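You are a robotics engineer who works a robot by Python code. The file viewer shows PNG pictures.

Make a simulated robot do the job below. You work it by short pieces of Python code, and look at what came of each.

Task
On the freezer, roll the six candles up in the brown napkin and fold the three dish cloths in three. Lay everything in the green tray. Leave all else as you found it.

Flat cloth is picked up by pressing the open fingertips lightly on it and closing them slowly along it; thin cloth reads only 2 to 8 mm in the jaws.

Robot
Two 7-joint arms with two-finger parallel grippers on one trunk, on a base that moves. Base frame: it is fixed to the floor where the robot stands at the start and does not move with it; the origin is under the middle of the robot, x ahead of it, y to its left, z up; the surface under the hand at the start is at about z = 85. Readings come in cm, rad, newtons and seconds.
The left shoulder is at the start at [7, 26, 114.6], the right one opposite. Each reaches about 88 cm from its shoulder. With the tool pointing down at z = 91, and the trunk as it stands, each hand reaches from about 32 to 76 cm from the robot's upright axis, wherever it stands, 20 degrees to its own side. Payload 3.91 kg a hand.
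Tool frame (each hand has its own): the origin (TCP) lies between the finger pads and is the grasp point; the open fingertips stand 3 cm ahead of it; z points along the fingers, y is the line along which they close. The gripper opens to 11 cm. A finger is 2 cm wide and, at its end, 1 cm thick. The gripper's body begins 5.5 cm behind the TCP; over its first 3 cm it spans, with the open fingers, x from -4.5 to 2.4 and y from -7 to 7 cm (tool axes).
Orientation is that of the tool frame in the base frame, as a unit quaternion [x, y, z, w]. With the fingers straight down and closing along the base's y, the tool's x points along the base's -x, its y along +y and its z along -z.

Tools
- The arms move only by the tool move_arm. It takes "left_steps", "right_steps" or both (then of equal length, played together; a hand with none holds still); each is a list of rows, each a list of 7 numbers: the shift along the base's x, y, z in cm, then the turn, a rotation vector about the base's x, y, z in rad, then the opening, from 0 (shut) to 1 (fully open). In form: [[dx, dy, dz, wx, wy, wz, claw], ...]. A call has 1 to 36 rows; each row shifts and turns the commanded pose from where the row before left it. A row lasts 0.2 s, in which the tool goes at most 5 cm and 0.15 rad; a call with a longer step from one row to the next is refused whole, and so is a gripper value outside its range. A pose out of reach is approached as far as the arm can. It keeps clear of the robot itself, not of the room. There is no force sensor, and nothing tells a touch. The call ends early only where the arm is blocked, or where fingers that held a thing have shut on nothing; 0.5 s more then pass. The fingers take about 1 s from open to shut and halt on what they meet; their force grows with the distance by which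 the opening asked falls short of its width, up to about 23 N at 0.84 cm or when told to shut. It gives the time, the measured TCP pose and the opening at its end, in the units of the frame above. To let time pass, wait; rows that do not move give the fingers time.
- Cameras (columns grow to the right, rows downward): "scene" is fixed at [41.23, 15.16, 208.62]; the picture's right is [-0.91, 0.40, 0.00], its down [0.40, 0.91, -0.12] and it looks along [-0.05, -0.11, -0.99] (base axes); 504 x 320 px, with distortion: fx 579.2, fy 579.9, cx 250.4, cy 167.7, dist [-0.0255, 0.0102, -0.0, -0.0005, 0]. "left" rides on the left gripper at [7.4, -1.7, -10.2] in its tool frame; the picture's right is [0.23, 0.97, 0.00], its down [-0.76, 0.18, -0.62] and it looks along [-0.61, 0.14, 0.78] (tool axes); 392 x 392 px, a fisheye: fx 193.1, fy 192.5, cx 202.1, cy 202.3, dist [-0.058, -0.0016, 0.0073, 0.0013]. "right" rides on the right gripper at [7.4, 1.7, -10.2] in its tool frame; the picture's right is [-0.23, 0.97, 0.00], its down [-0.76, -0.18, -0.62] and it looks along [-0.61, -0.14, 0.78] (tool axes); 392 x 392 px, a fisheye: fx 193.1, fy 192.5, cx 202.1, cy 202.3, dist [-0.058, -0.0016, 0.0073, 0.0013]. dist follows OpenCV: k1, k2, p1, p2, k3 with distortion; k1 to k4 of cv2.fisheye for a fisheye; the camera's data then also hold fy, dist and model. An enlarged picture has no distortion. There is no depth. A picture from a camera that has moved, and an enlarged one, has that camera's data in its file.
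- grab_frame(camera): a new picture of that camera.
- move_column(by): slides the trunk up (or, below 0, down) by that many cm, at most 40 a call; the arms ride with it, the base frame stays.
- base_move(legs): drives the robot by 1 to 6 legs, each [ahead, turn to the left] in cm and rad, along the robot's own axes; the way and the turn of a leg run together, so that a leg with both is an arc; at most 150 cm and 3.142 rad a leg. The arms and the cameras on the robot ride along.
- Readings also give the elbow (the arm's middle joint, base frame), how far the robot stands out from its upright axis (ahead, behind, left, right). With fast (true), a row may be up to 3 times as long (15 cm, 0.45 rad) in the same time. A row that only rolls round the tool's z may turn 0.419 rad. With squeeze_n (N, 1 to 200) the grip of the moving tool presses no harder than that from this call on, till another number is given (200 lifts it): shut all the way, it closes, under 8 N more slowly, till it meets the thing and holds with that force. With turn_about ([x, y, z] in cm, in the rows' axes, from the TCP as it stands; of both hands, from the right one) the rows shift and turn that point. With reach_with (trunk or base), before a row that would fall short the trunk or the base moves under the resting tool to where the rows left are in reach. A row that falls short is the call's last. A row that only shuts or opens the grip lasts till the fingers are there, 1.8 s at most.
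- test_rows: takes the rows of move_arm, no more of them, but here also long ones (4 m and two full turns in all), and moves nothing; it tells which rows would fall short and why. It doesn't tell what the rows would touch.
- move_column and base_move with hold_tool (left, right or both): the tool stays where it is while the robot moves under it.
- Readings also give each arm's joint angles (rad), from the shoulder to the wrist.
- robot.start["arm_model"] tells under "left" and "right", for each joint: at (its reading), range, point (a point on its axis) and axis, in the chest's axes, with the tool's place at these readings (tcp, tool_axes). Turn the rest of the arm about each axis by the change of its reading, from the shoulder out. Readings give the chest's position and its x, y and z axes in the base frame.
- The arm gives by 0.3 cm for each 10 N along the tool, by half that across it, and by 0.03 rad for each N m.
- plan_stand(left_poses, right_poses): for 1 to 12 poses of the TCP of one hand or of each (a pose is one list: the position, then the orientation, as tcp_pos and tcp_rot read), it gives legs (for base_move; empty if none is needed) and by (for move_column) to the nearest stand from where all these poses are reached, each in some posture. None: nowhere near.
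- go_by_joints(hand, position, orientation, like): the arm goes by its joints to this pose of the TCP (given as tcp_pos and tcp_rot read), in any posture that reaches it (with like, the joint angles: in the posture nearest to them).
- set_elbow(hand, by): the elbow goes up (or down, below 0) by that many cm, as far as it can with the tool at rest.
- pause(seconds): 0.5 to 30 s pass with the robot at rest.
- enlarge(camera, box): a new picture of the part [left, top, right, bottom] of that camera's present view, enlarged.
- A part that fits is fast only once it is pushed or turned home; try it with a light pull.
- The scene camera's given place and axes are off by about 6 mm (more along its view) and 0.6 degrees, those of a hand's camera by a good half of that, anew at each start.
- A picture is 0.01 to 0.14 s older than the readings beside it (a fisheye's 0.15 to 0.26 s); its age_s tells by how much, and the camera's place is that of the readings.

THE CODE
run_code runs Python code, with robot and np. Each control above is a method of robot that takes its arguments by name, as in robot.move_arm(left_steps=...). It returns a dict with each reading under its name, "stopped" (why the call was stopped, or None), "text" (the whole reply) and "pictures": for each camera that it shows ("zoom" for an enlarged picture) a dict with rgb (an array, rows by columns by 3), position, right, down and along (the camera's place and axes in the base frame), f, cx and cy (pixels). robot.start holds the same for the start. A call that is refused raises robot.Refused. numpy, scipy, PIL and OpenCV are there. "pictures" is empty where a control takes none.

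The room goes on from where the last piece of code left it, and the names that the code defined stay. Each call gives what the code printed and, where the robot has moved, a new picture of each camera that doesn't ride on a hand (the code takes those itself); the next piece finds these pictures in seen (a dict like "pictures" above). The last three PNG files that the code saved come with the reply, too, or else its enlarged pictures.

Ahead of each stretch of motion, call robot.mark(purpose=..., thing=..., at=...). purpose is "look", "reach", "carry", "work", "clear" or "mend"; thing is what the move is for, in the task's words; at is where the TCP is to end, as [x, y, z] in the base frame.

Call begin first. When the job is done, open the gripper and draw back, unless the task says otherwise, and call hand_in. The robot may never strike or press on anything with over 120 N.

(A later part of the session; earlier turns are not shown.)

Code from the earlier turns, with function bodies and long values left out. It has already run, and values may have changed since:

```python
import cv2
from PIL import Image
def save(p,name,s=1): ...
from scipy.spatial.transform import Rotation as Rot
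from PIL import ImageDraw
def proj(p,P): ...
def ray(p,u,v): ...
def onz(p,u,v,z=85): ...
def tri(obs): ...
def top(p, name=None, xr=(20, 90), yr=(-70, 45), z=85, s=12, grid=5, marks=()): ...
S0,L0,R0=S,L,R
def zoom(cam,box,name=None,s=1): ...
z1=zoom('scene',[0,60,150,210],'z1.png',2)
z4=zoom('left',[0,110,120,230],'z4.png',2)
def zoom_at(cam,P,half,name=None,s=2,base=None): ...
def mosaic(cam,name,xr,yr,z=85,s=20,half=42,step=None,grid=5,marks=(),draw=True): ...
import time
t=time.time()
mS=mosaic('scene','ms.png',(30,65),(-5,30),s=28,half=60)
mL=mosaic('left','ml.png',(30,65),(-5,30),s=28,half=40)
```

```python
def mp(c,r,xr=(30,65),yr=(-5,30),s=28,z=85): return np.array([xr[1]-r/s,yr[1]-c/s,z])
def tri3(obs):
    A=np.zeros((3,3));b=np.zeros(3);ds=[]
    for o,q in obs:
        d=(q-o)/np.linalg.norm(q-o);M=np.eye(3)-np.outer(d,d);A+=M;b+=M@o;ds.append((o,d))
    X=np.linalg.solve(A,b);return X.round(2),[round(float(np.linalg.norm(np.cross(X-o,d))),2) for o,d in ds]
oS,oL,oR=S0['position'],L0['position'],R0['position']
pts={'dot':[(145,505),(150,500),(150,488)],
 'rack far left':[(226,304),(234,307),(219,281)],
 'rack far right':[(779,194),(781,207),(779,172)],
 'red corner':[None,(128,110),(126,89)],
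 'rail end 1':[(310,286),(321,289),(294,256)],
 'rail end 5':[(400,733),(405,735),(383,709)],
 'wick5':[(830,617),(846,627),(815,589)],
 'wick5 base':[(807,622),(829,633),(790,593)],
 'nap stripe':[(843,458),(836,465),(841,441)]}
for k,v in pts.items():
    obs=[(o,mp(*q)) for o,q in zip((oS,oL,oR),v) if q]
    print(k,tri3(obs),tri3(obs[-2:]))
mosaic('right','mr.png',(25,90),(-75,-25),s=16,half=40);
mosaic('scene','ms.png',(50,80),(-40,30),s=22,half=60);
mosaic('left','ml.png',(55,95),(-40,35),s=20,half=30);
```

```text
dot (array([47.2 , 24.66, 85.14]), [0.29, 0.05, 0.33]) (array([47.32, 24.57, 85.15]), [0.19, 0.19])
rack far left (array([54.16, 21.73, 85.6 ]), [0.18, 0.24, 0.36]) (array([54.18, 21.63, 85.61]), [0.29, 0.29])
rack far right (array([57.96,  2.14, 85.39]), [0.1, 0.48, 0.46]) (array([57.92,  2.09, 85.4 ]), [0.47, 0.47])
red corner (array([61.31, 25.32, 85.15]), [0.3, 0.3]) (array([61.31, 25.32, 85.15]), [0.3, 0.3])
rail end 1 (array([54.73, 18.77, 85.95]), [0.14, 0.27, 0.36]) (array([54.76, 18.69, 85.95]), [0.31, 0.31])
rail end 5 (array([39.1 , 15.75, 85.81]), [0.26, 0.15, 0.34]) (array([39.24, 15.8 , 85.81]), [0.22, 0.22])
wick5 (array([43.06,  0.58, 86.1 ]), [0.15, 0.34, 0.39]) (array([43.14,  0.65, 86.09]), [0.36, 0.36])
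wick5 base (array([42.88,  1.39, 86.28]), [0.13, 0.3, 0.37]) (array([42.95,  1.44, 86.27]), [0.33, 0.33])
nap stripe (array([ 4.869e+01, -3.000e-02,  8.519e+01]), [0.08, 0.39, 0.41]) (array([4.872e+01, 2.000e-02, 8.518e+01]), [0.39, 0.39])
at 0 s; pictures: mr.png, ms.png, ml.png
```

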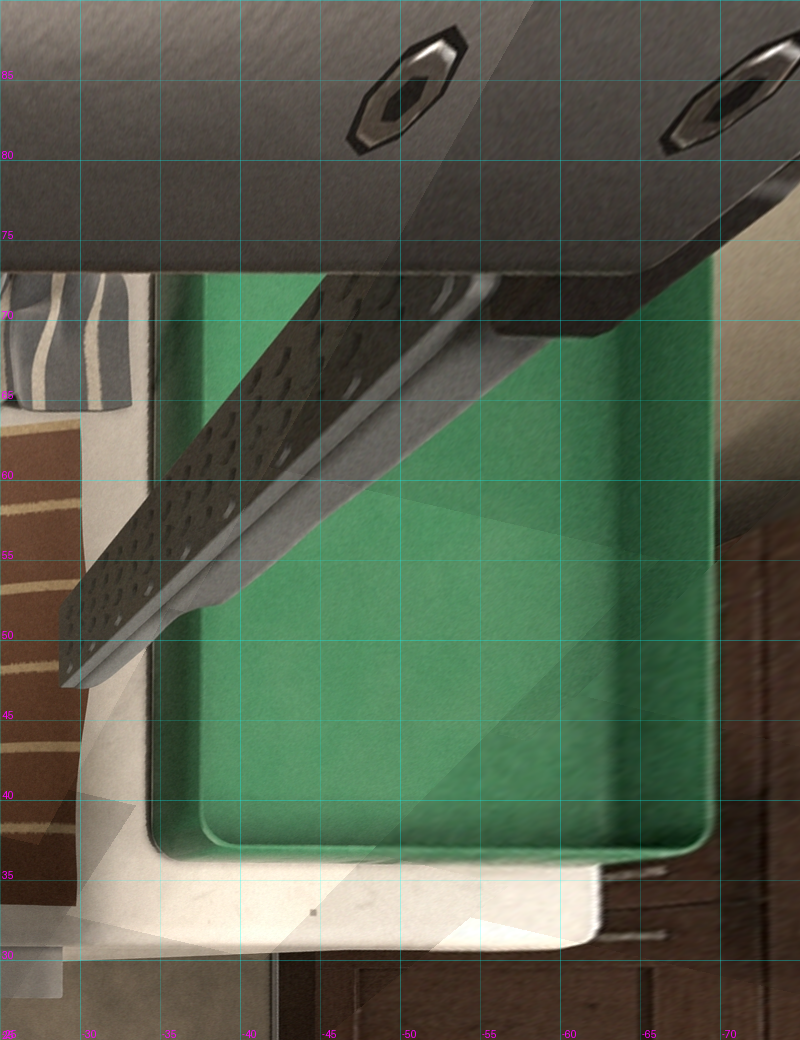

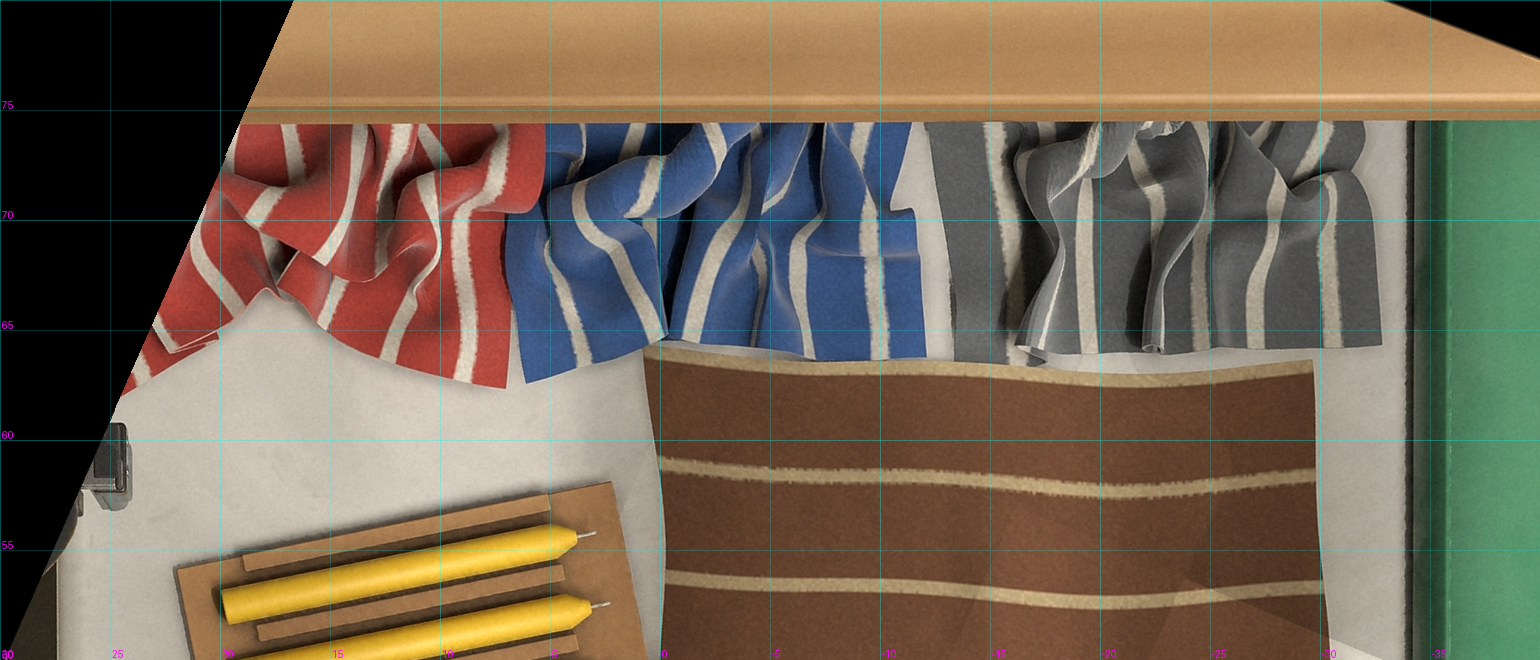

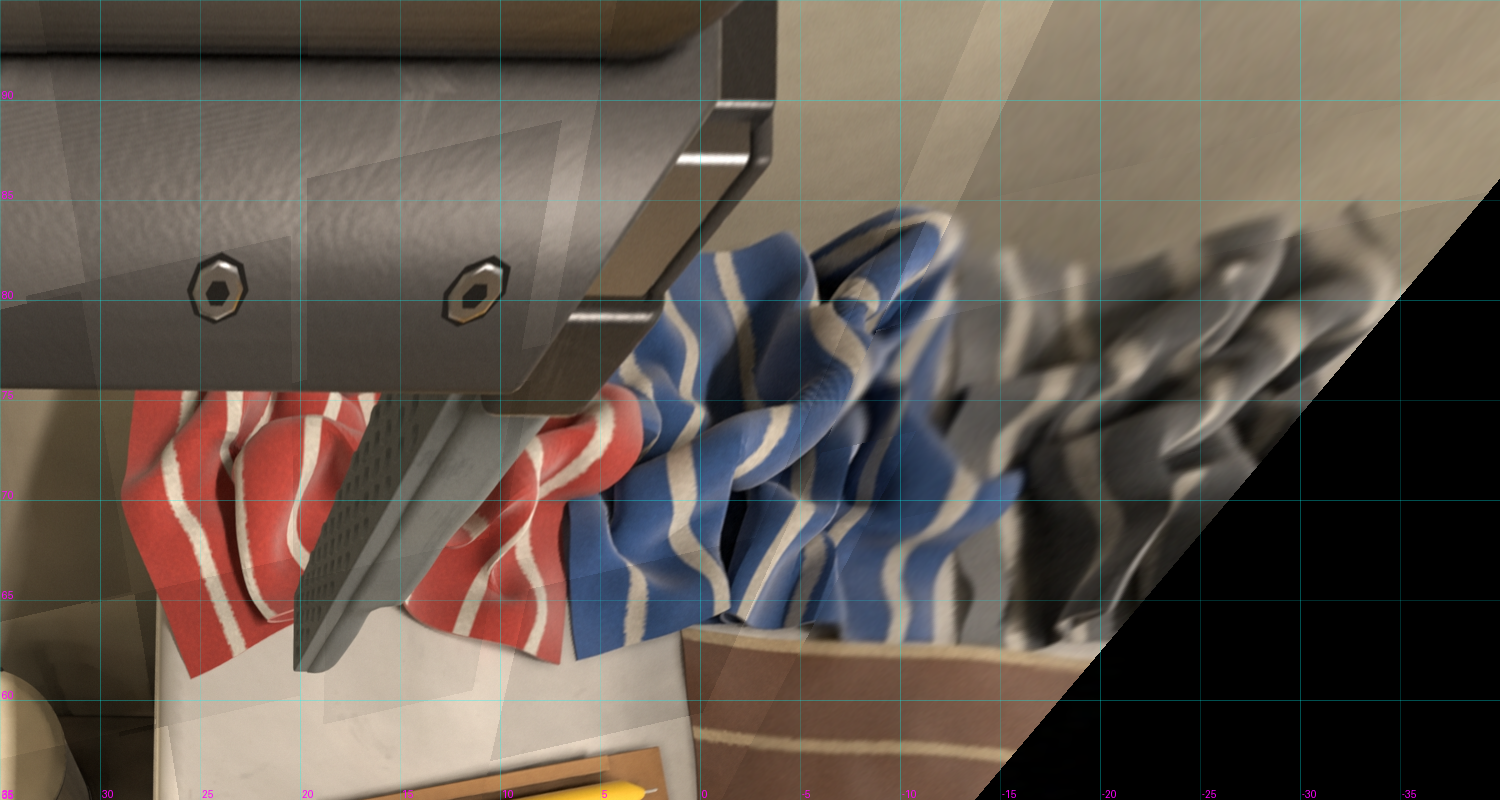

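```python
p=zoom('right',[0,0,392,392],'z1.png',2);print({a:b for a,b in p.items() if a!='rgb'})
p=zoom('scene',[0,120,60,160],'z2.png',2)
r=robot.test_rows(left_steps=[[-10,-19,-8,0,0,np.pi/2,0.3]]);print(r['text'])
r=robot.test_rows(left_steps=[[-10,-19,-8,0,0,-np.pi/2,0.3]]);print(r['text'])
r=robot.test_rows(right_steps=[[5,-3,-15,0,0,np.pi/2,0.3]]);print(r['text'])
r=robot.test_rows(right_steps=[[5,-3,-15,0,0,-np.pi/2,0.3]]);print(r['text']);print(r.keys())
```

```text
{'position': array([ 29.33, -10.2 , 118.2 ]), 'right': array([2.280e-01, 9.736e-01, 3.000e-04]), 'down': array([ 0.7617, -0.1786,  0.6229]), 'along': array([ 0.6065, -0.1418, -0.7824]), 'f': 91.4, 'cx': 195.8, 'cy': 195.8, 'age_s': 0.183}
left hand would fall short: row 1 (row 1: joint 5, 7 at its end (1 is at the shoulder); short by 18.3 cm and 1.239 rad; another posture of the arm reaches the last pose; with reach_with the robot looks for a place from which the rows are in reach)
every row is in reach
right hand would fall short: row 1 (row 1: joint 3, 7 at its end (1 is at the shoulder); short by 13.2 cm and 1.274 rad; another posture of the arm reaches the last pose; with reach_with the robot looks for a place from which the rows are in reach)
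every row is in reach
dict_keys(['stopped', 'text', 'every row is in reach', 'pictures'])
at 0 s; pictures: scene, z1.png, z2.png
```

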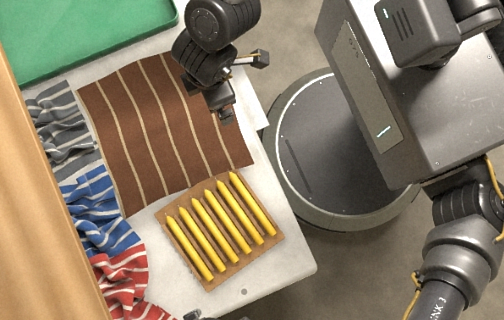

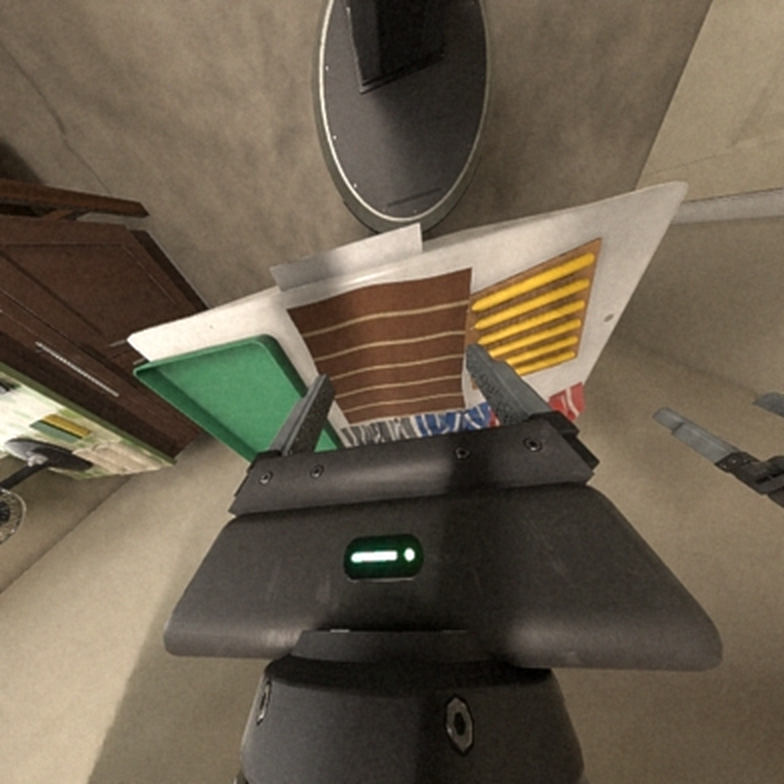

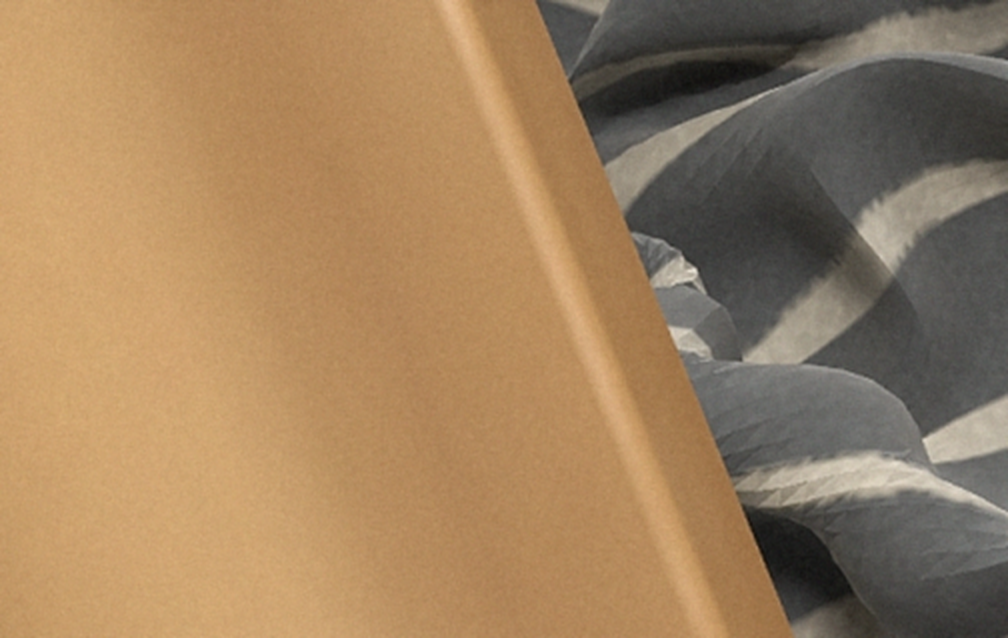

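```python
ST={k:robot.start[k] for k in robot.start if k not in('pictures','text','arm_model')}
R_DOWN=Rot.from_quat([0,1,0,0])
def ori(yaw=0,pitch=0,roll=0):
    # yaw about base z, then tilt about base y (pitch>0: hand body leans to +x), then about base x (roll>0: body leans to -y); degrees
    return Rot.from_euler('x',roll,degrees=True)*Rot.from_euler('y',pitch,degrees=True)*Rot.from_euler('z',yaw,degrees=True)*R_DOWN
CMD={h:[np.array(ST[h+'_tcp_pos'],float),Rot.from_quat(ST[h+'_tcp_rot']),1.0] for h in('left','right')}
def sync(h):
    CMD[h][0]=np.array(ST[h+'_tcp_pos'],float);CMD[h][1]=Rot.from_quat(ST[h+'_tcp_rot'])
def upd(r,show=True):
    for k in r:
        if k not in('pictures','text'): ST[k]=r[k]
    if show:
        print('t',r.get('time'),'stop:',r.get('stopped'))
        for h in('left','right'):
            print(' ',h,r[h+'_tcp_pos'],'cmd',CMD[h][0].round(2),'dang %.3f'%(Rot.from_quat(r[h+'_tcp_rot'])*CMD[h][1].inv()).magnitude(),'w',r[h+'_grip_width'],'elb',r[h+'_elbow'],'q',np.round(r[h+'_joint angles'],2))
print(ori(-90).as_matrix().round(2), ori(-90,30).as_matrix().round(2))
```

```text
[[-0.  1.  0.]
 [ 1.  0.  0.]
 [ 0.  0. -1.]] [[-0.    0.87 -0.5 ]
 [ 1.    0.    0.  ]
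 [ 0.   -0.5  -0.87]]
at 0 s; pictures: none, as the robot has not moved
```

```python
from scipy.spatial.transform import Slerp
TZ=85.08
def tcp_from_tip(tip,R): return np.asarray(tip,float)-3*R.apply([0,0,1])
def tip_of(h):
    return np.array(ST[h+'_tcp_pos'])+3*Rot.from_quat(ST[h+'_tcp_rot']).apply([0,0,1])
def cmd_tip(h): return CMD[h][0]+3*CMD[h][1].apply([0,0,1])
def W(tip=None,R=None,w=None,n=None): return dict(tip=tip,R=R,w=w,n=n)
def seg_n(p0,R0,p1,R1,v=4.2):
    a=(R1*R0.inv()).magnitude();d=np.linalg.norm(tcp_from_tip(p1,R1)-tcp_from_tip(p0,R0))
    return max(1,int(np.ceil(max(d/v,a/0.14)-1e-6)))
def expand(paths,v=4.2):
    # paths: {hand:[W...]} same number of waypoints; returns per-row (tip,R,w[cm])
    cur={h:[cmd_tip(h),CMD[h][1],CMD[h][2]*11] for h in paths};out={h:[] for h in paths}
    K=max(len(p) for p in paths.values())
    for k in range(K):
        tg={};n=1
        for h,p in paths.items():
            w=p[k] if k<len(p) else W()
            t=[cur[h][0] if w['tip'] is None else np.array(w['tip'],float),cur[h][1] if w['R'] is None else w['R'],cur[h][2] if w['w'] is None else w['w']]
            tg[h]=t;n=max(n,w['n'] or 1,seg_n(cur[h][0],cur[h][1],t[0],t[1],4.8 if w['n'] else v))
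        for h in paths:
            a,b=cur[h],tg[h];rv=(b[1]*a[1].inv()).as_rotvec()
            for i in range(1,n+1):
                f=i/n;out[h].append((a[0]+(b[0]-a[0])*f,Rot.from_rotvec(rv*f)*a[1],a[2]+(b[2]-a[2])*f))
            cur[h]=b
    return out
def rows_of(h,seq):
    p,R=CMD[h][0].copy(),CMD[h][1];rows=[]
    for tip,Rn,w in seq:
        q=tcp_from_tip(tip,Rn);rows.append([float(x) for x in list(q-p)+list((Rn*R.inv()).as_rotvec())+[min(1,max(0,w/11))]]);p,R=q,Rn
    return rows
def play(seqs,test=False,show=True,**kw):
    n=len(next(iter(seqs.values())))
    if test:
        k=max(1,int(np.ceil(n/36)));idx=sorted(set(list(range(k-1,n,k))+[n-1]))
        r=robot.test_rows(**{h+'_steps':rows_of(h,[s[i] for i in idx]) for h,s in seqs.items()});print(n,'rows:',r['text']);return r
    for i in range(0,n,36):
        part={h:s[i:i+36] for h,s in seqs.items()}
        r=robot.move_arm(**{h+'_steps':rows_of(h,s) for h,s in part.items()},**kw)
        for h,s in part.items(): CMD[h]=[tcp_from_tip(s[-1][0],s[-1][1]),s[-1][1],min(1,max(0,s[-1][2]/11))]
        upd(r,show and (i+36>=n or bool(r['stopped'])))
        if r['stopped']:
            print('STOPPED',r['text']);
            for h in part: sync(h)
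            raise RuntimeError('stopped')
    return r
def go(left=None,right=None,test=False,v=4.2,show=True,**kw):
    paths={h:p for h,p in(('left',left),('right',right)) if p}
    return play(expand(paths,v),test,show,**kw)
def mark(purpose,thing,tip): robot.mark(purpose=purpose,thing=thing,at=[float(x) for x in np.array(tip)+[0,0,3]])
ends=[((290,351),(735,264)),((305,442),(752,354)),((323,531),(770,443)),((341,621),(789,533)),((359,710),(807,622)),((377,799),(825,712))]
def lift_to(o,q,z): return o+(q-o)*(z-o[2])/(q[2]-o[2])
CAN=[]
for a,b in ends:
    A=lift_to(oS,mp(*a),86.25);B=lift_to(oS,mp(*b),86.25);d=(B-A)/np.linalg.norm(B-A);CAN.append(A+7.85*d);print(CAN[-1].round(2),np.degrees(np.arctan2(d[0],-d[1])).round(1),np.linalg.norm(B-A).round(2))
Rc=ori(-78.9)
pl=[W([CAN[0][0],CAN[0][1],90.5],Rc,2.3)];pr=[W([42,-42,103],ori(0),11)]
go(pl,pr,test=True)
mark('reach','candles',pl[0]['tip'])
r=go(pl,pr);print(r['text'])
L=robot.grab_frame(camera='left')['pictures']['left'];save(L,'l.png',2.5)
R=robot.grab_frame(camera='right')['pictures']['right'];save(R,'r.png',2.5)
```

```text
[53.86 11.89 86.25] 11.1 16.03
[50.65 11.37 86.25] 11.1 16.11
[47.5  10.73 86.25] 11.1 16.11
[44.32 10.09 86.25] 11.1 16.14
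[41.17  9.46 86.25] 11.1 16.14
[38.01  8.82 86.25] 11.0 16.13
10 rows: right hand would fall short: row 4, 5, 6, 7, 8, 9, 10 (row 4: joint 7 at its end (1 is at the shoulder); short by 1.9 cm and 0.0 rad; another posture of the arm reaches the last pose; with reach_with the robot looks for a place from which the rows are in reach)
t 1.4 stop: None
  left [55.24, 22.27, 98.61] cmd [53.86 11.89 93.5 ] dang 0.828 w 7.49 elb [38.3, 38.6, 132.0] q [ 2.13  0.4  -2.18  1.7  -1.14  0.46  2.25]
  right [38.51, -22.06, 107.38] cmd [ 42. -42. 106.] dang 0.003 w 11.02 elb [27.6, -43.5, 141.2] q [ 2.53  0.55 -2.13  2.32 -1.02  0.59 -3.01]
time: 1.4
left_tcp_pos: [55.24, 22.27, 98.61]
left_tcp_rot: [0.271, 0.962, 0.001, -0.001]
left_grip_width: 7.49
left_joint angles: [2.129, 0.403, -2.185, 1.696, -1.138, 0.457, 2.253]
left_elbow: [38.3, 38.6, 132.0]
right_tcp_pos: [38.51, -22.06, 107.38]
right_tcp_rot: [-0.001, 1.0, 0.0, -0.001]
right_grip_width: 11.02
right_joint angles: [2.532, 0.548, -2.133, 2.316, -1.023, 0.586, -3.014]
right_elbow: [27.6, -43.5, 141.2]
right hand out of reach, approached as far as the arm can: row 4 (row 4: joint 7 at its end (1 is at the shoulder); short by 1.9 cm and 0.0 rad)
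left joints allow a turn about the tool's z of: [5.411, -0.698]
right joints allow a turn about the tool's z of: [5.934, 0.0]
trunk travel left (down, up): [-65.6, 28.4]
robot x, y, heading: [0.24, -0.03, 0.003]
stands out: [60.0, 28.0, 46.0, 51.0]
chest position: [0.03, 0.04, 114.53]
chest axes: [[1.0, 0.0, -0.0002], [0.0, 1.0, -0.0004], [0.0002, 0.0004, 1.0]]
at 1 s; pictures: scene, l.png, r.png
```

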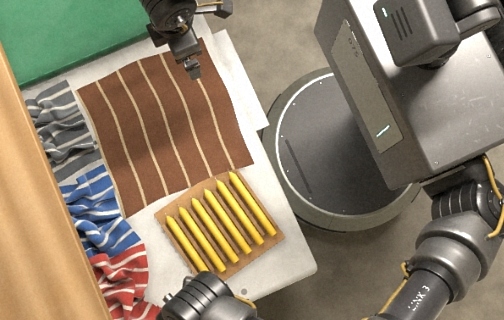

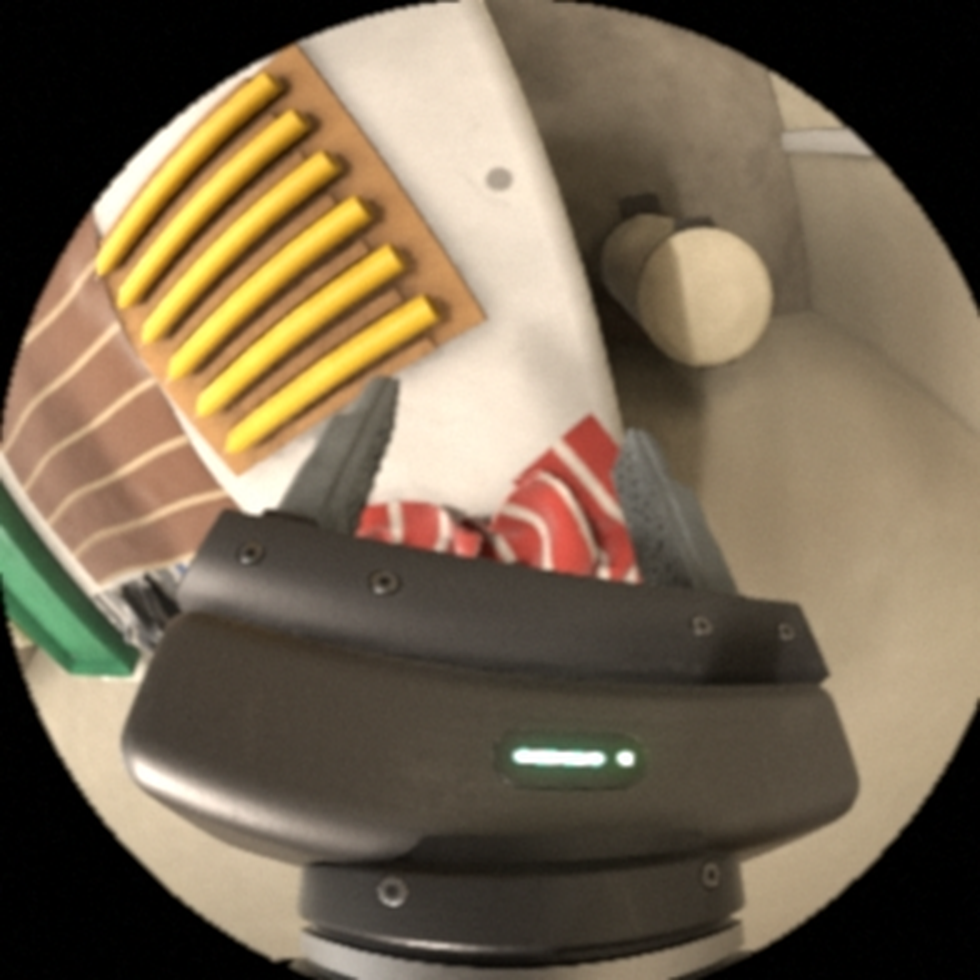

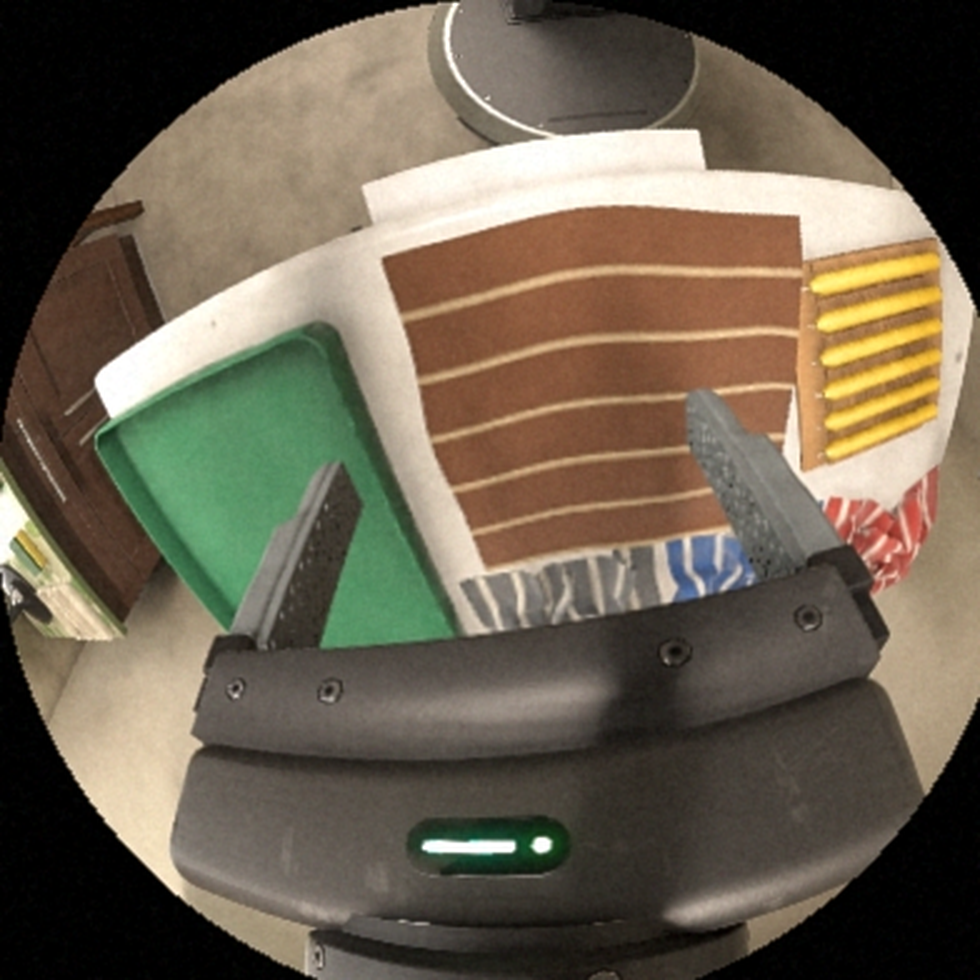

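```python
L1,R1=L,R
for h in CMD: sync(h)
CMD['left'][2]=7.49/11
AMAX=[0.14]
def seg_n(p0,R0,p1,R1,v=4.2):
    a=(R1*R0.inv()).magnitude();d=np.linalg.norm(tcp_from_tip(p1,R1)-tcp_from_tip(p0,R0))
    return max(1,int(np.ceil(max(d/v,a/AMAX[0])-1e-6)))
def check(seqs,verbose=True):
    n=len(next(iter(seqs.values())));k=max(1,int(np.ceil(n/36)));idx=sorted(set(list(range(k-1,n,k))+[n-1]))
    r=robot.test_rows(**{h+'_steps':rows_of(h,[s[i] for i in idx]) for h,s in seqs.items()})
    ok=r['text'].strip().startswith('every row is in reach')
    if verbose or not ok: print(n,'rows:',r['text'])
    return ok
def play(seqs,test=False,show=True,**kw):
    n=len(next(iter(seqs.values())))
    if test: return check(seqs)
    if not check(seqs,False): raise RuntimeError('out of reach, not run')
    for i in range(0,n,36):
        part={h:s[i:i+36] for h,s in seqs.items()}
        r=robot.move_arm(**{h+'_steps':rows_of(h,s) for h,s in part.items()},**kw)
        for h,s in part.items(): CMD[h]=[tcp_from_tip(s[-1][0],s[-1][1]),s[-1][1],min(1,max(0,s[-1][2]/11))]
        bad=bool(r['stopped']) or 'out of reach' in r['text']
        upd(r,show and (i+36>=n or bad))
        if bad:
            print('STOPPED',r['text'])
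            for h in part: sync(h)
            raise RuntimeError('stopped')
    return r
def lerp(a,b,f): return np.array(a,float)*(1-f)+np.array(b,float)*f
l0,r0=cmd_tip('left'),cmd_tip('right');lt=[CAN[0][0],CAN[0][1],90.3];rt=[46,-44,99]
N=16
sl=[(lerp(l0,lt,min(1,i/12)),ori(lerp(-31.5,-78.9,min(1,i/12))),float(lerp(7.49,2.3,min(1,i/12)))) for i in range(1,N+1)]
sr=[(lerp(r0,rt,min(1,i/14)),ori(-270*i/N),11) for i in range(1,N+1)]
if check({'left':sl,'right':sr}):
    mark('reach','candles',lt)
    r=play({'left':sl,'right':sr},fast=True);print(r['text'])
    L=robot.grab_frame(camera='left')['pictures']['left'];save(L,'l.png',2.5)
    R=robot.grab_frame(camera='right')['pictures']['right'];save(R,'r.png',2.5)
```

```text
16 rows: every row is in reach
t 5.1 stop: None
  left [53.91, 11.78, 93.36] cmd [53.86 11.89 93.3 ] dang 0.004 w 2.27 elb [41.4, 30.1, 130.3] q [ 2.05  0.18 -2.21  1.69 -0.97  0.4   1.68]
  right [46.04, -44.1, 102.06] cmd [ 46. -44. 102.] dang 0.006 w 11.02 elb [24.8, -55.3, 130.9] q [ 2.4   0.94 -2.33  1.9  -1.39  0.41  0.82]
time: 5.1
left_tcp_pos: [53.91, 11.78, 93.36]
left_tcp_rot: [0.637, 0.771, 0.0, 0.001]
left_grip_width: 2.27
left_joint angles: [2.047, 0.175, -2.208, 1.693, -0.974, 0.401, 1.681]
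left_elbow: [41.4, 30.1, 130.3]
right_tcp_pos: [46.04, -44.1, 102.06]
right_tcp_rot: [-0.705, 0.709, 0.001, 0.0]
right_grip_width: 11.02
right_joint angles: [2.398, 0.944, -2.328, 1.897, -1.388, 0.412, 0.817]
right_elbow: [24.8, -55.3, 130.9]
left joints allow a turn about the tool's z of: [4.712, -1.396]
right joints allow a turn about the tool's z of: [2.094, -3.84]
trunk travel left (down, up): [-65.6, 28.4]
robot x, y, heading: [0.24, -0.03, 0.003]
stands out: [60.0, 28.0, 37.0, 64.0]
chest position: [0.01, -0.07, 114.63]
chest axes: [[1.0, 0.0, 0.0], [0.0, 1.0, 0.0007], [0.0, -0.0007, 1.0]]
at 5 s; pictures: scene, l.png, r.png
```

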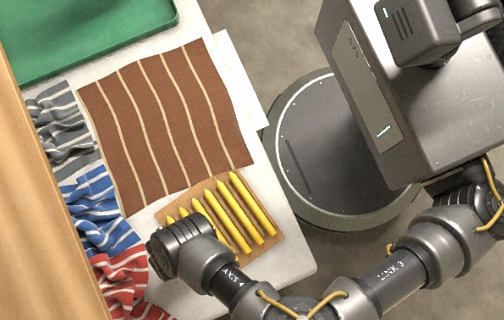

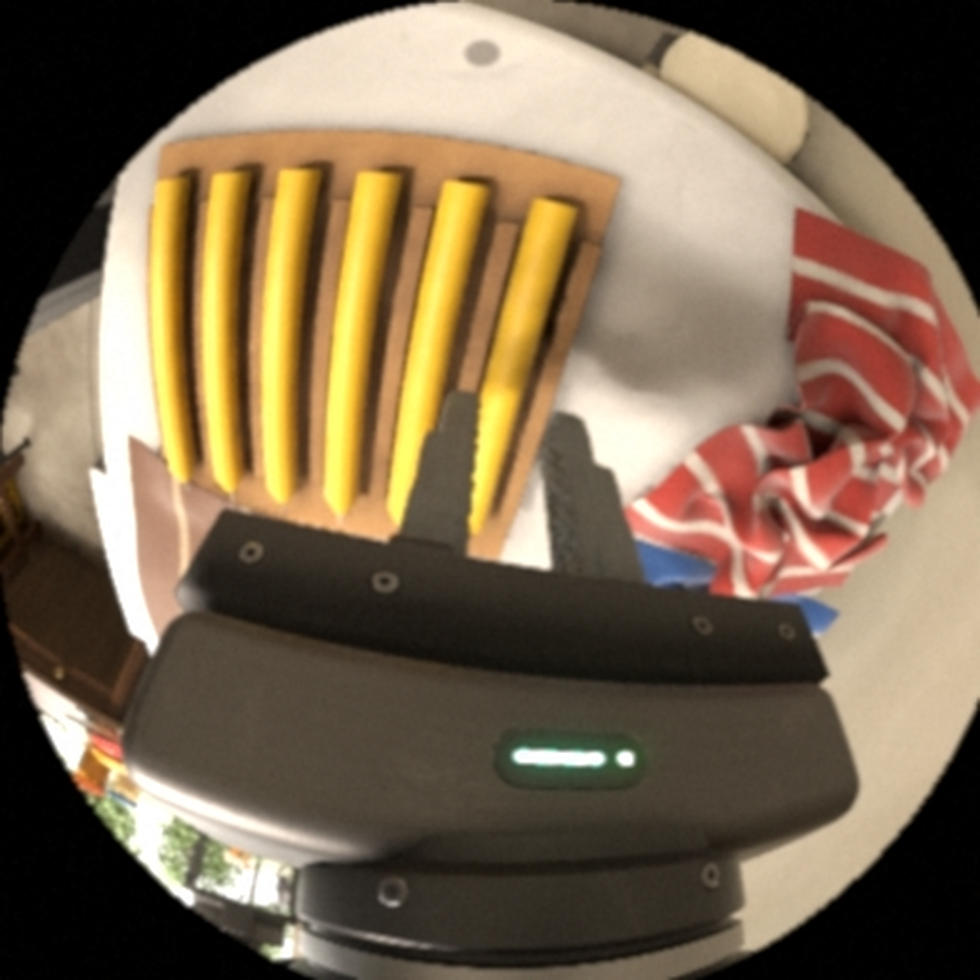

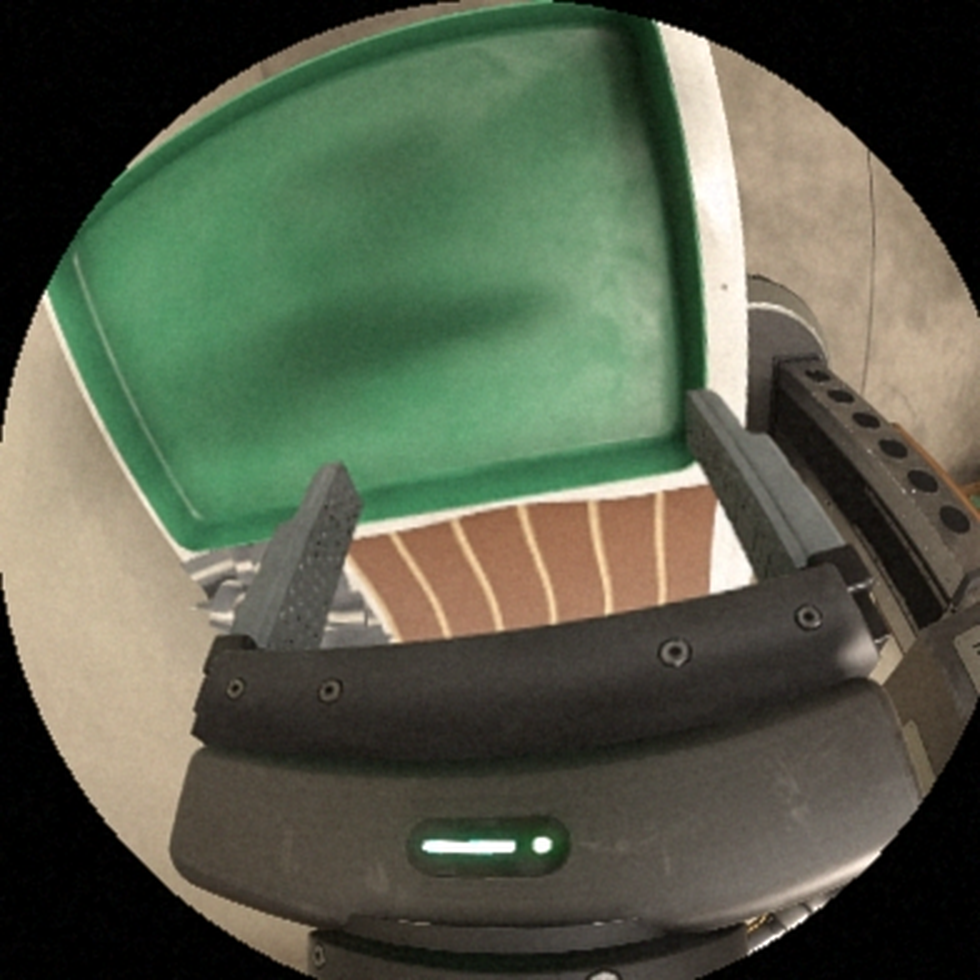

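```python
L2,R2=L,R
def tool_pts(h,pts):
    return np.array(ST[h+'_tcp_pos'])+Rot.from_quat(ST[h+'_tcp_rot']).apply(pts)
def finger_overlay(h,name,half=40):
    w=ST[h+'_grip_width']/2
    p=zoom_at(h,tool_pts(h,[0,0,2]),half)
    I=Image.fromarray(p['rgb']).resize((392*3,392*3),Image.LANCZOS);D=ImageDraw.Draw(I)
    for sg in(1,-1):
        for poly in ([[1,sg*w,3],[1,sg*(w+1),3],[-1,sg*(w+1),3],[-1,sg*w,3],[1,sg*w,3],[1,sg*w,0],[-1,sg*w,0],[-1,sg*w,3]],):
            uv=(proj(p,tool_pts(h,poly))+.5)*3-.5;D.line([tuple(q) for q in uv],fill=(255,0,255),width=1)
    I.save(name);return p
pz=finger_overlay('left','z1.png')
mL2=mosaic('left','ml.png',(30,65),(-5,30),s=28,half=45)
mosaic('right','mr.png',(28,86),(-68,-20),s=18,half=60,z=88.6);
```

```text
at 5 s; pictures: z1.png, ml.png, mr.png
```

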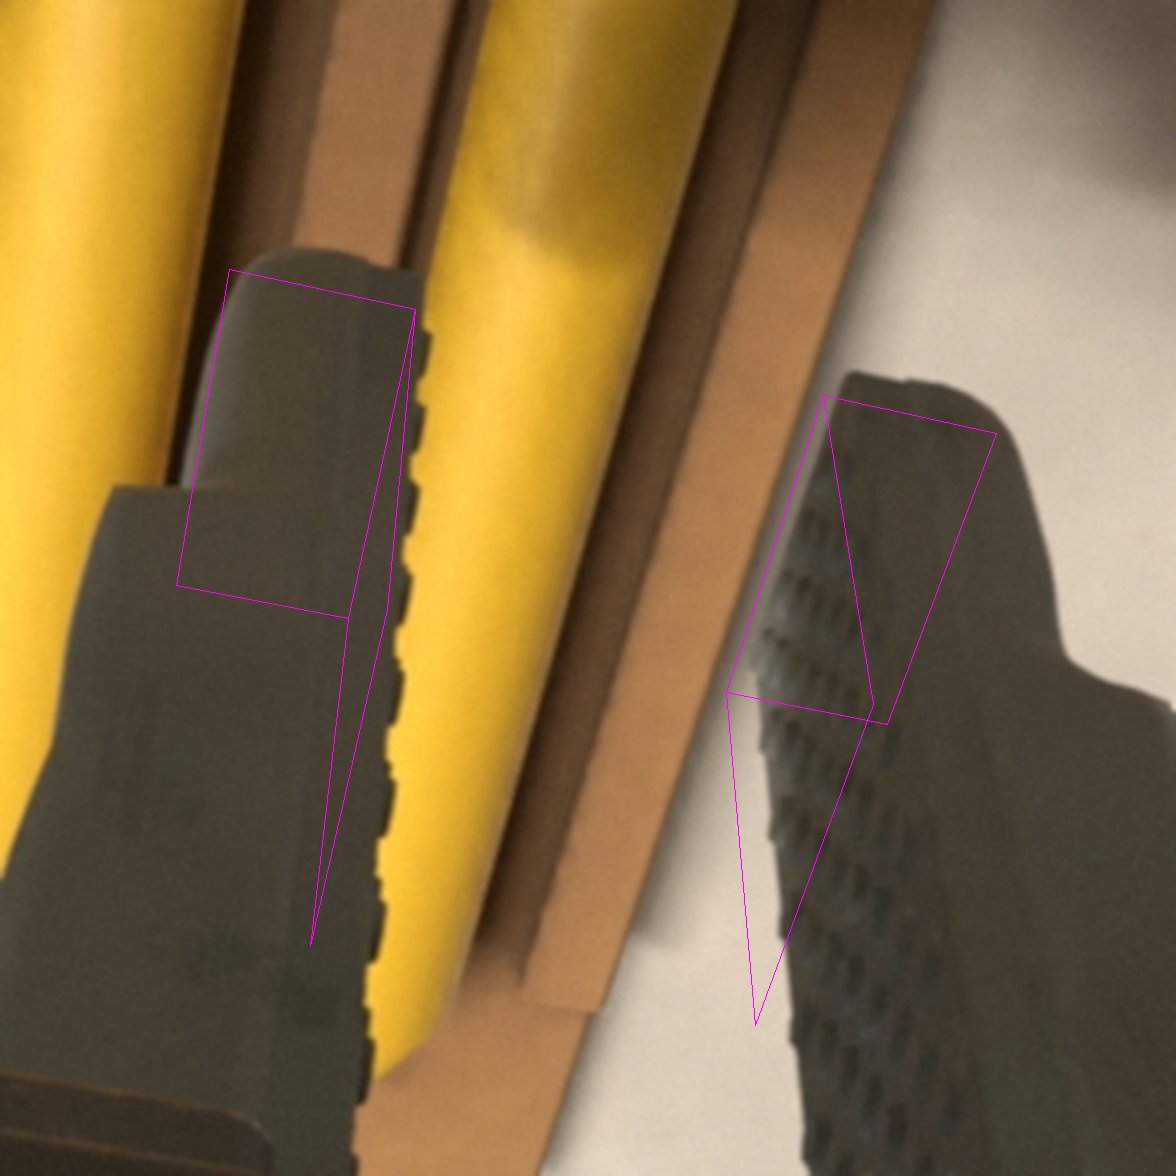

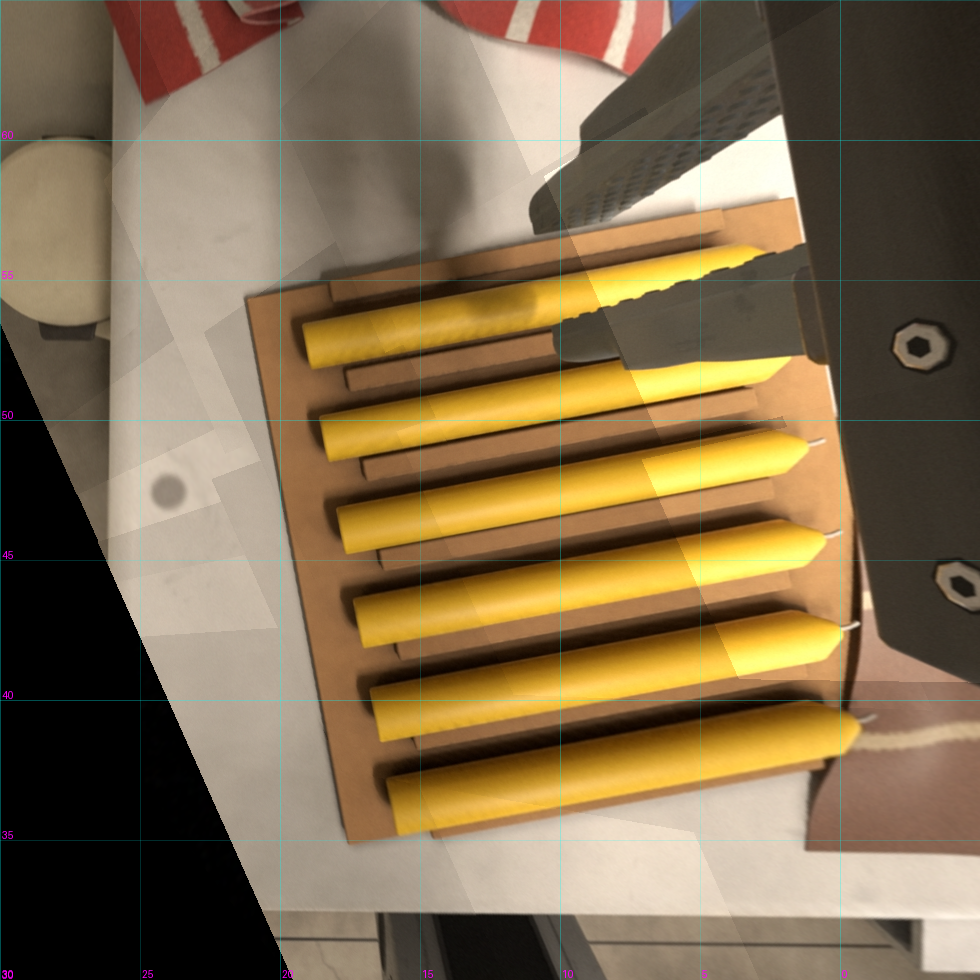

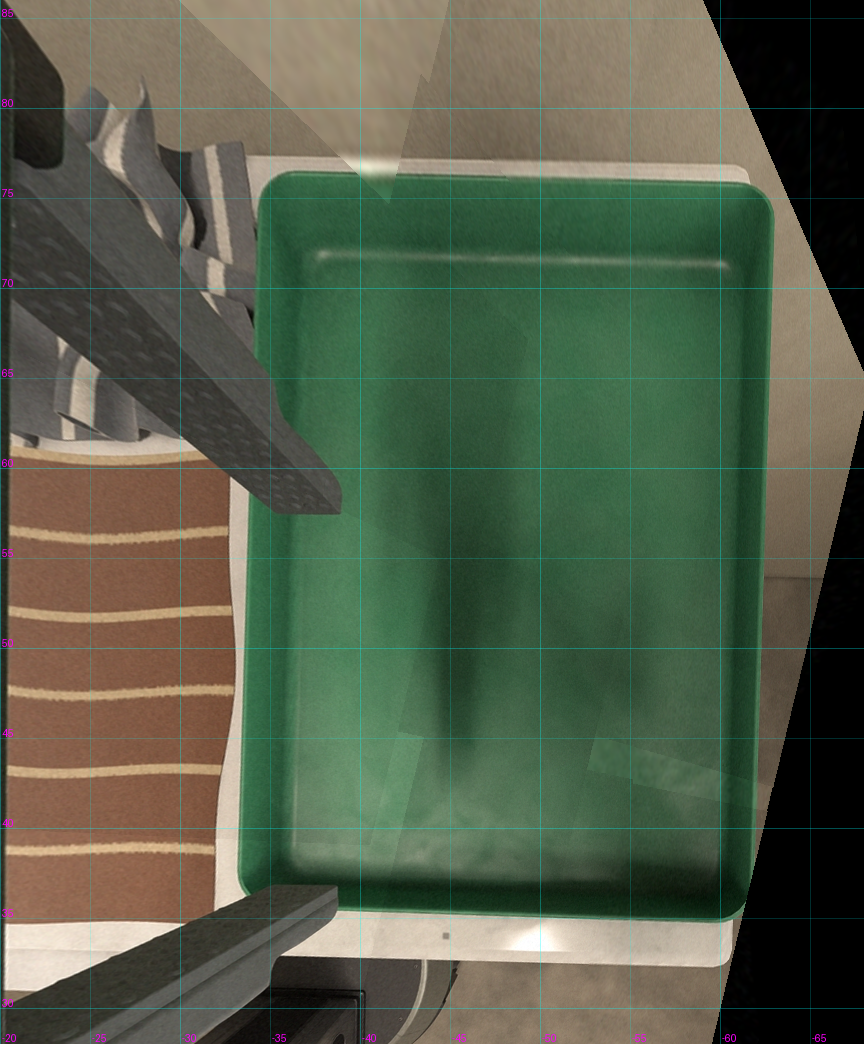

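```python
XR,YR,SS=(28,68),(-50,30),20
refS=mosaic('scene','ms.png',XR,YR,s=SS,half=60)
hiR2=mosaic('right',None,XR,YR,s=SS,half=45,draw=False)
refS=mosaic('scene',None,XR,YR,s=SS,half=60,draw=False)
```

```text
at 5 s; pictures: ms.png
```

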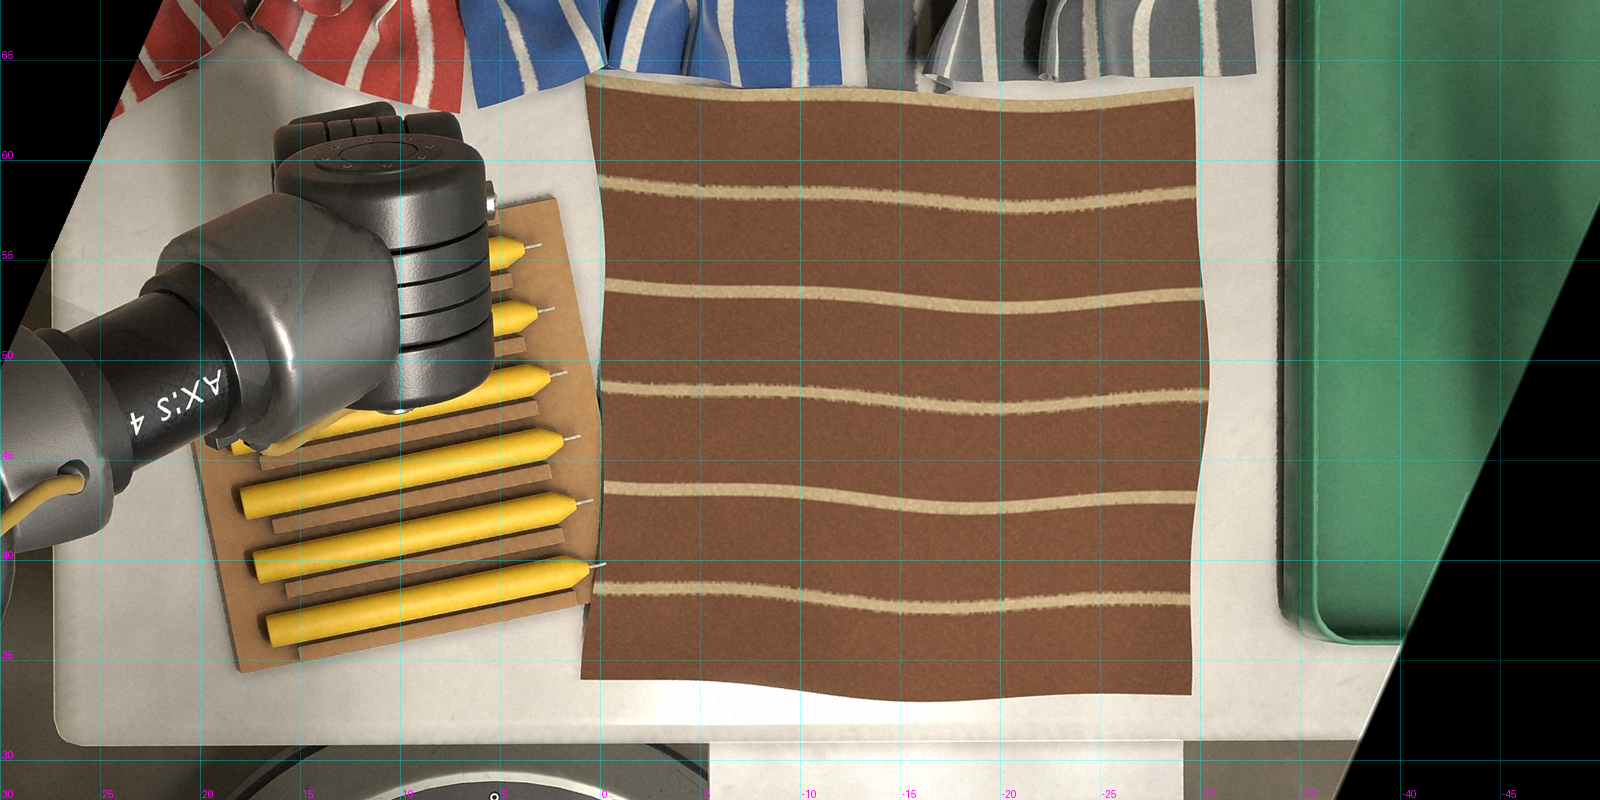

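```python
from scipy.optimize import least_squares
def sub(img,xr,yr,s,c,half,so=20):
    n=int(2*half*so);X=c[0]+half-(np.arange(n)+.5)/so;Y=c[1]+half-(np.arange(n)+.5)/so
    mr=((xr[1]-X)*s-.5)[:,None].repeat(n,1).astype('float32');mc=((yr[1]-Y)*s-.5)[None].repeat(n,0).astype('float32')
    return cv2.remap(img,mc,mr,cv2.INTER_LINEAR)
def viewpatch(v,c,half):
    if isinstance(v,dict): return top(v,None,(c[0]-half,c[0]+half+1e-6),(c[1]-half,c[1]+half+1e-6),85,20)
    return sub(v[0],v[1],v[2],v[3],c,half)
def gray(a): return cv2.GaussianBlur(a.astype('float32')@np.array([.2,.4,.4],'float32'),(0,0),1.5)
def match(a,b):
    m=cv2.matchTemplate(gray(b),gray(a),cv2.TM_CCOEFF_NORMED);_,sc,_,(j,i)=cv2.minMaxLoc(m)
    if i in(0,m.shape[0]-1) or j in(0,m.shape[1]-1): return None,0
    di=(m[i-1,j]-m[i+1,j])/(2*(m[i-1,j]-2*m[i,j]+m[i+1,j]));dj=(m[i,j-1]-m[i,j+1])/(2*(m[i,j-1]-2*m[i,j]+m[i,j+1]))
    o=(m.shape[0]-1)/2;return -np.array([i+di-o,j+dj-o])/20,sc
A=((30,65),(-5,30),28)
views={'L0':(L0,(mL,)+A),'L1':(L1,L1),'L2':(L2,(mL2,)+A),'R0':(R0,R0),'R1':(R1,R1),'R2':(R2,(hiR2,XR,YR,SS))}
def rp(c,r): return (XR[1]-r/SS,YR[1]-c/SS)
feats=[(rp(*q),(refS,XR,YR,SS),1) for q in [(581,679),(1191,694),(1190,600),(1195,497),(1208,396),(1202,294),(1196,191),(1193,89),(598,181),(604,285),(601,386),(603,487),(478,107),(460,111),(1256,72)]]
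feats+=[(tuple(mp(*q)[:2]),(mS,)+A,k) for q,k in [((145,505),0),((226,304),2),((779,194),2),((335,857),2)]]
obs=[]
for fi,(c,ref,kind) in enumerate(feats):
    a=viewpatch(ref,c,1.3);line=[]
    for k,(p,v) in views.items():
        d,sc=match(a,viewpatch(v,c,2.9))
        if sc>0.93: obs.append((fi,k,np.array([c[0]+d[0],c[1]+d[1],85])));line.append((k,d.round(2).tolist(),round(sc,2)))
    obs.append((fi,'S',np.array([c[0],c[1],85])));print(np.round(c,1),line)
```

```text
[34.   0.9] [('L2', [0.5699999928474426, 0.3100000023841858], 1.0), ('R0', [0.3499999940395355, -0.10000000149011612], 0.99), ('R1', [0.3700000047683716, 0.14000000059604645], 0.99)]
[ 33.3 -29.6] [('R0', [0.029999999329447746, -0.1899999976158142], 0.97), ('R1', [0.12999999523162842, 0.03999999910593033], 0.99)]
[ 38.  -29.5] [('R0', [0.07000000029802322, -0.2199999988079071], 0.98), ('R1', [0.11999999731779099, 0.009999999776482582], 0.99), ('R2', [-0.07999999821186066, 0.5], 1.0)]
[ 43.2 -29.8] [('R0', [0.05000000074505806, -0.25999999046325684], 0.98), ('R1', [0.12999999523162842, -0.009999999776482582], 0.99), ('R2', [-0.09000000357627869, 0.4399999976158142], 0.98)]
[ 48.2 -30.4] [('R1', [0.14000000059604645, -0.05000000074505806], 0.99)]
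[ 53.3 -30.1] [('R1', [0.12999999523162842, -0.07000000029802322], 0.98)]
[ 58.4 -29.8] [('R0', [-0.029999999329447746, -0.33000001311302185], 0.98), ('R1', [0.11999999731779099, -0.15000000596046448], 0.99), ('R2', [0.009999999776482582, 0.019999999552965164], 0.97)]
[ 63.6 -29.6] [('R0', [-0.12999999523162842, -0.36000001430511475], 0.96), ('R1', [0.07999999821186066, -0.1599999964237213], 0.96)]
[59.   0.1] [('L0', [-0.5799999833106995, 0.33000001311302185], 0.99), ('L1', [-0.6299999952316284, 0.18000000715255737], 0.98), ('R0', [0.20000000298023224, -0.4000000059604645], 0.99)]
[53.8 -0.2] [('L0', [-0.44999998807907104, 0.4099999964237213], 0.96), ('L1', [-0.46000000834465027, 0.30000001192092896], 0.97), ('R0', [0.25, -0.36000001430511475], 0.98), ('R1', [0.30000001192092896, -0.10000000149011612], 0.98)]
[48.7 -0.1] []
[43.6 -0.1] []
[62.6  6.1] []
[62.4  7. ] []
[ 64.4 -32.8] []
[47.  24.8] [('L0', [0.15000000596046448, -0.1899999976158142], 1.0), ('L1', [0.25, -0.23999999463558197], 0.99), ('L2', [0.47999998927116394, -0.8500000238418579], 0.95), ('R0', [0.46000000834465027, -0.3499999940395355], 0.97)]
[54.1 21.9] [('L0', [-0.14000000059604645, -0.2800000011920929], 0.98), ('L1', [-0.18000000715255737, -0.41999998688697815], 0.97), ('L2', [0.18000000715255737, -0.8899999856948853], 0.97), ('R0', [0.5400000214576721, -0.17000000178813934], 0.96)]
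[58.1  2.2] [('L0', [-0.5, -0.10999999940395355], 0.99), ('L1', [-0.6399999856948853, 0.05000000074505806], 0.96), ('R0', [0.3100000023841858, -0.20999999344348907], 0.96)]
[34.4 18. ] [('L0', [0.6499999761581421, -1.4199999570846558], 1.0), ('L2', [0.5400000214576721, -0.5199999809265137], 0.98), ('R0', [0.44999998807907104, 0.019999999552965164], 0.97)]
at 5 s; pictures: none, as the robot has not moved
```

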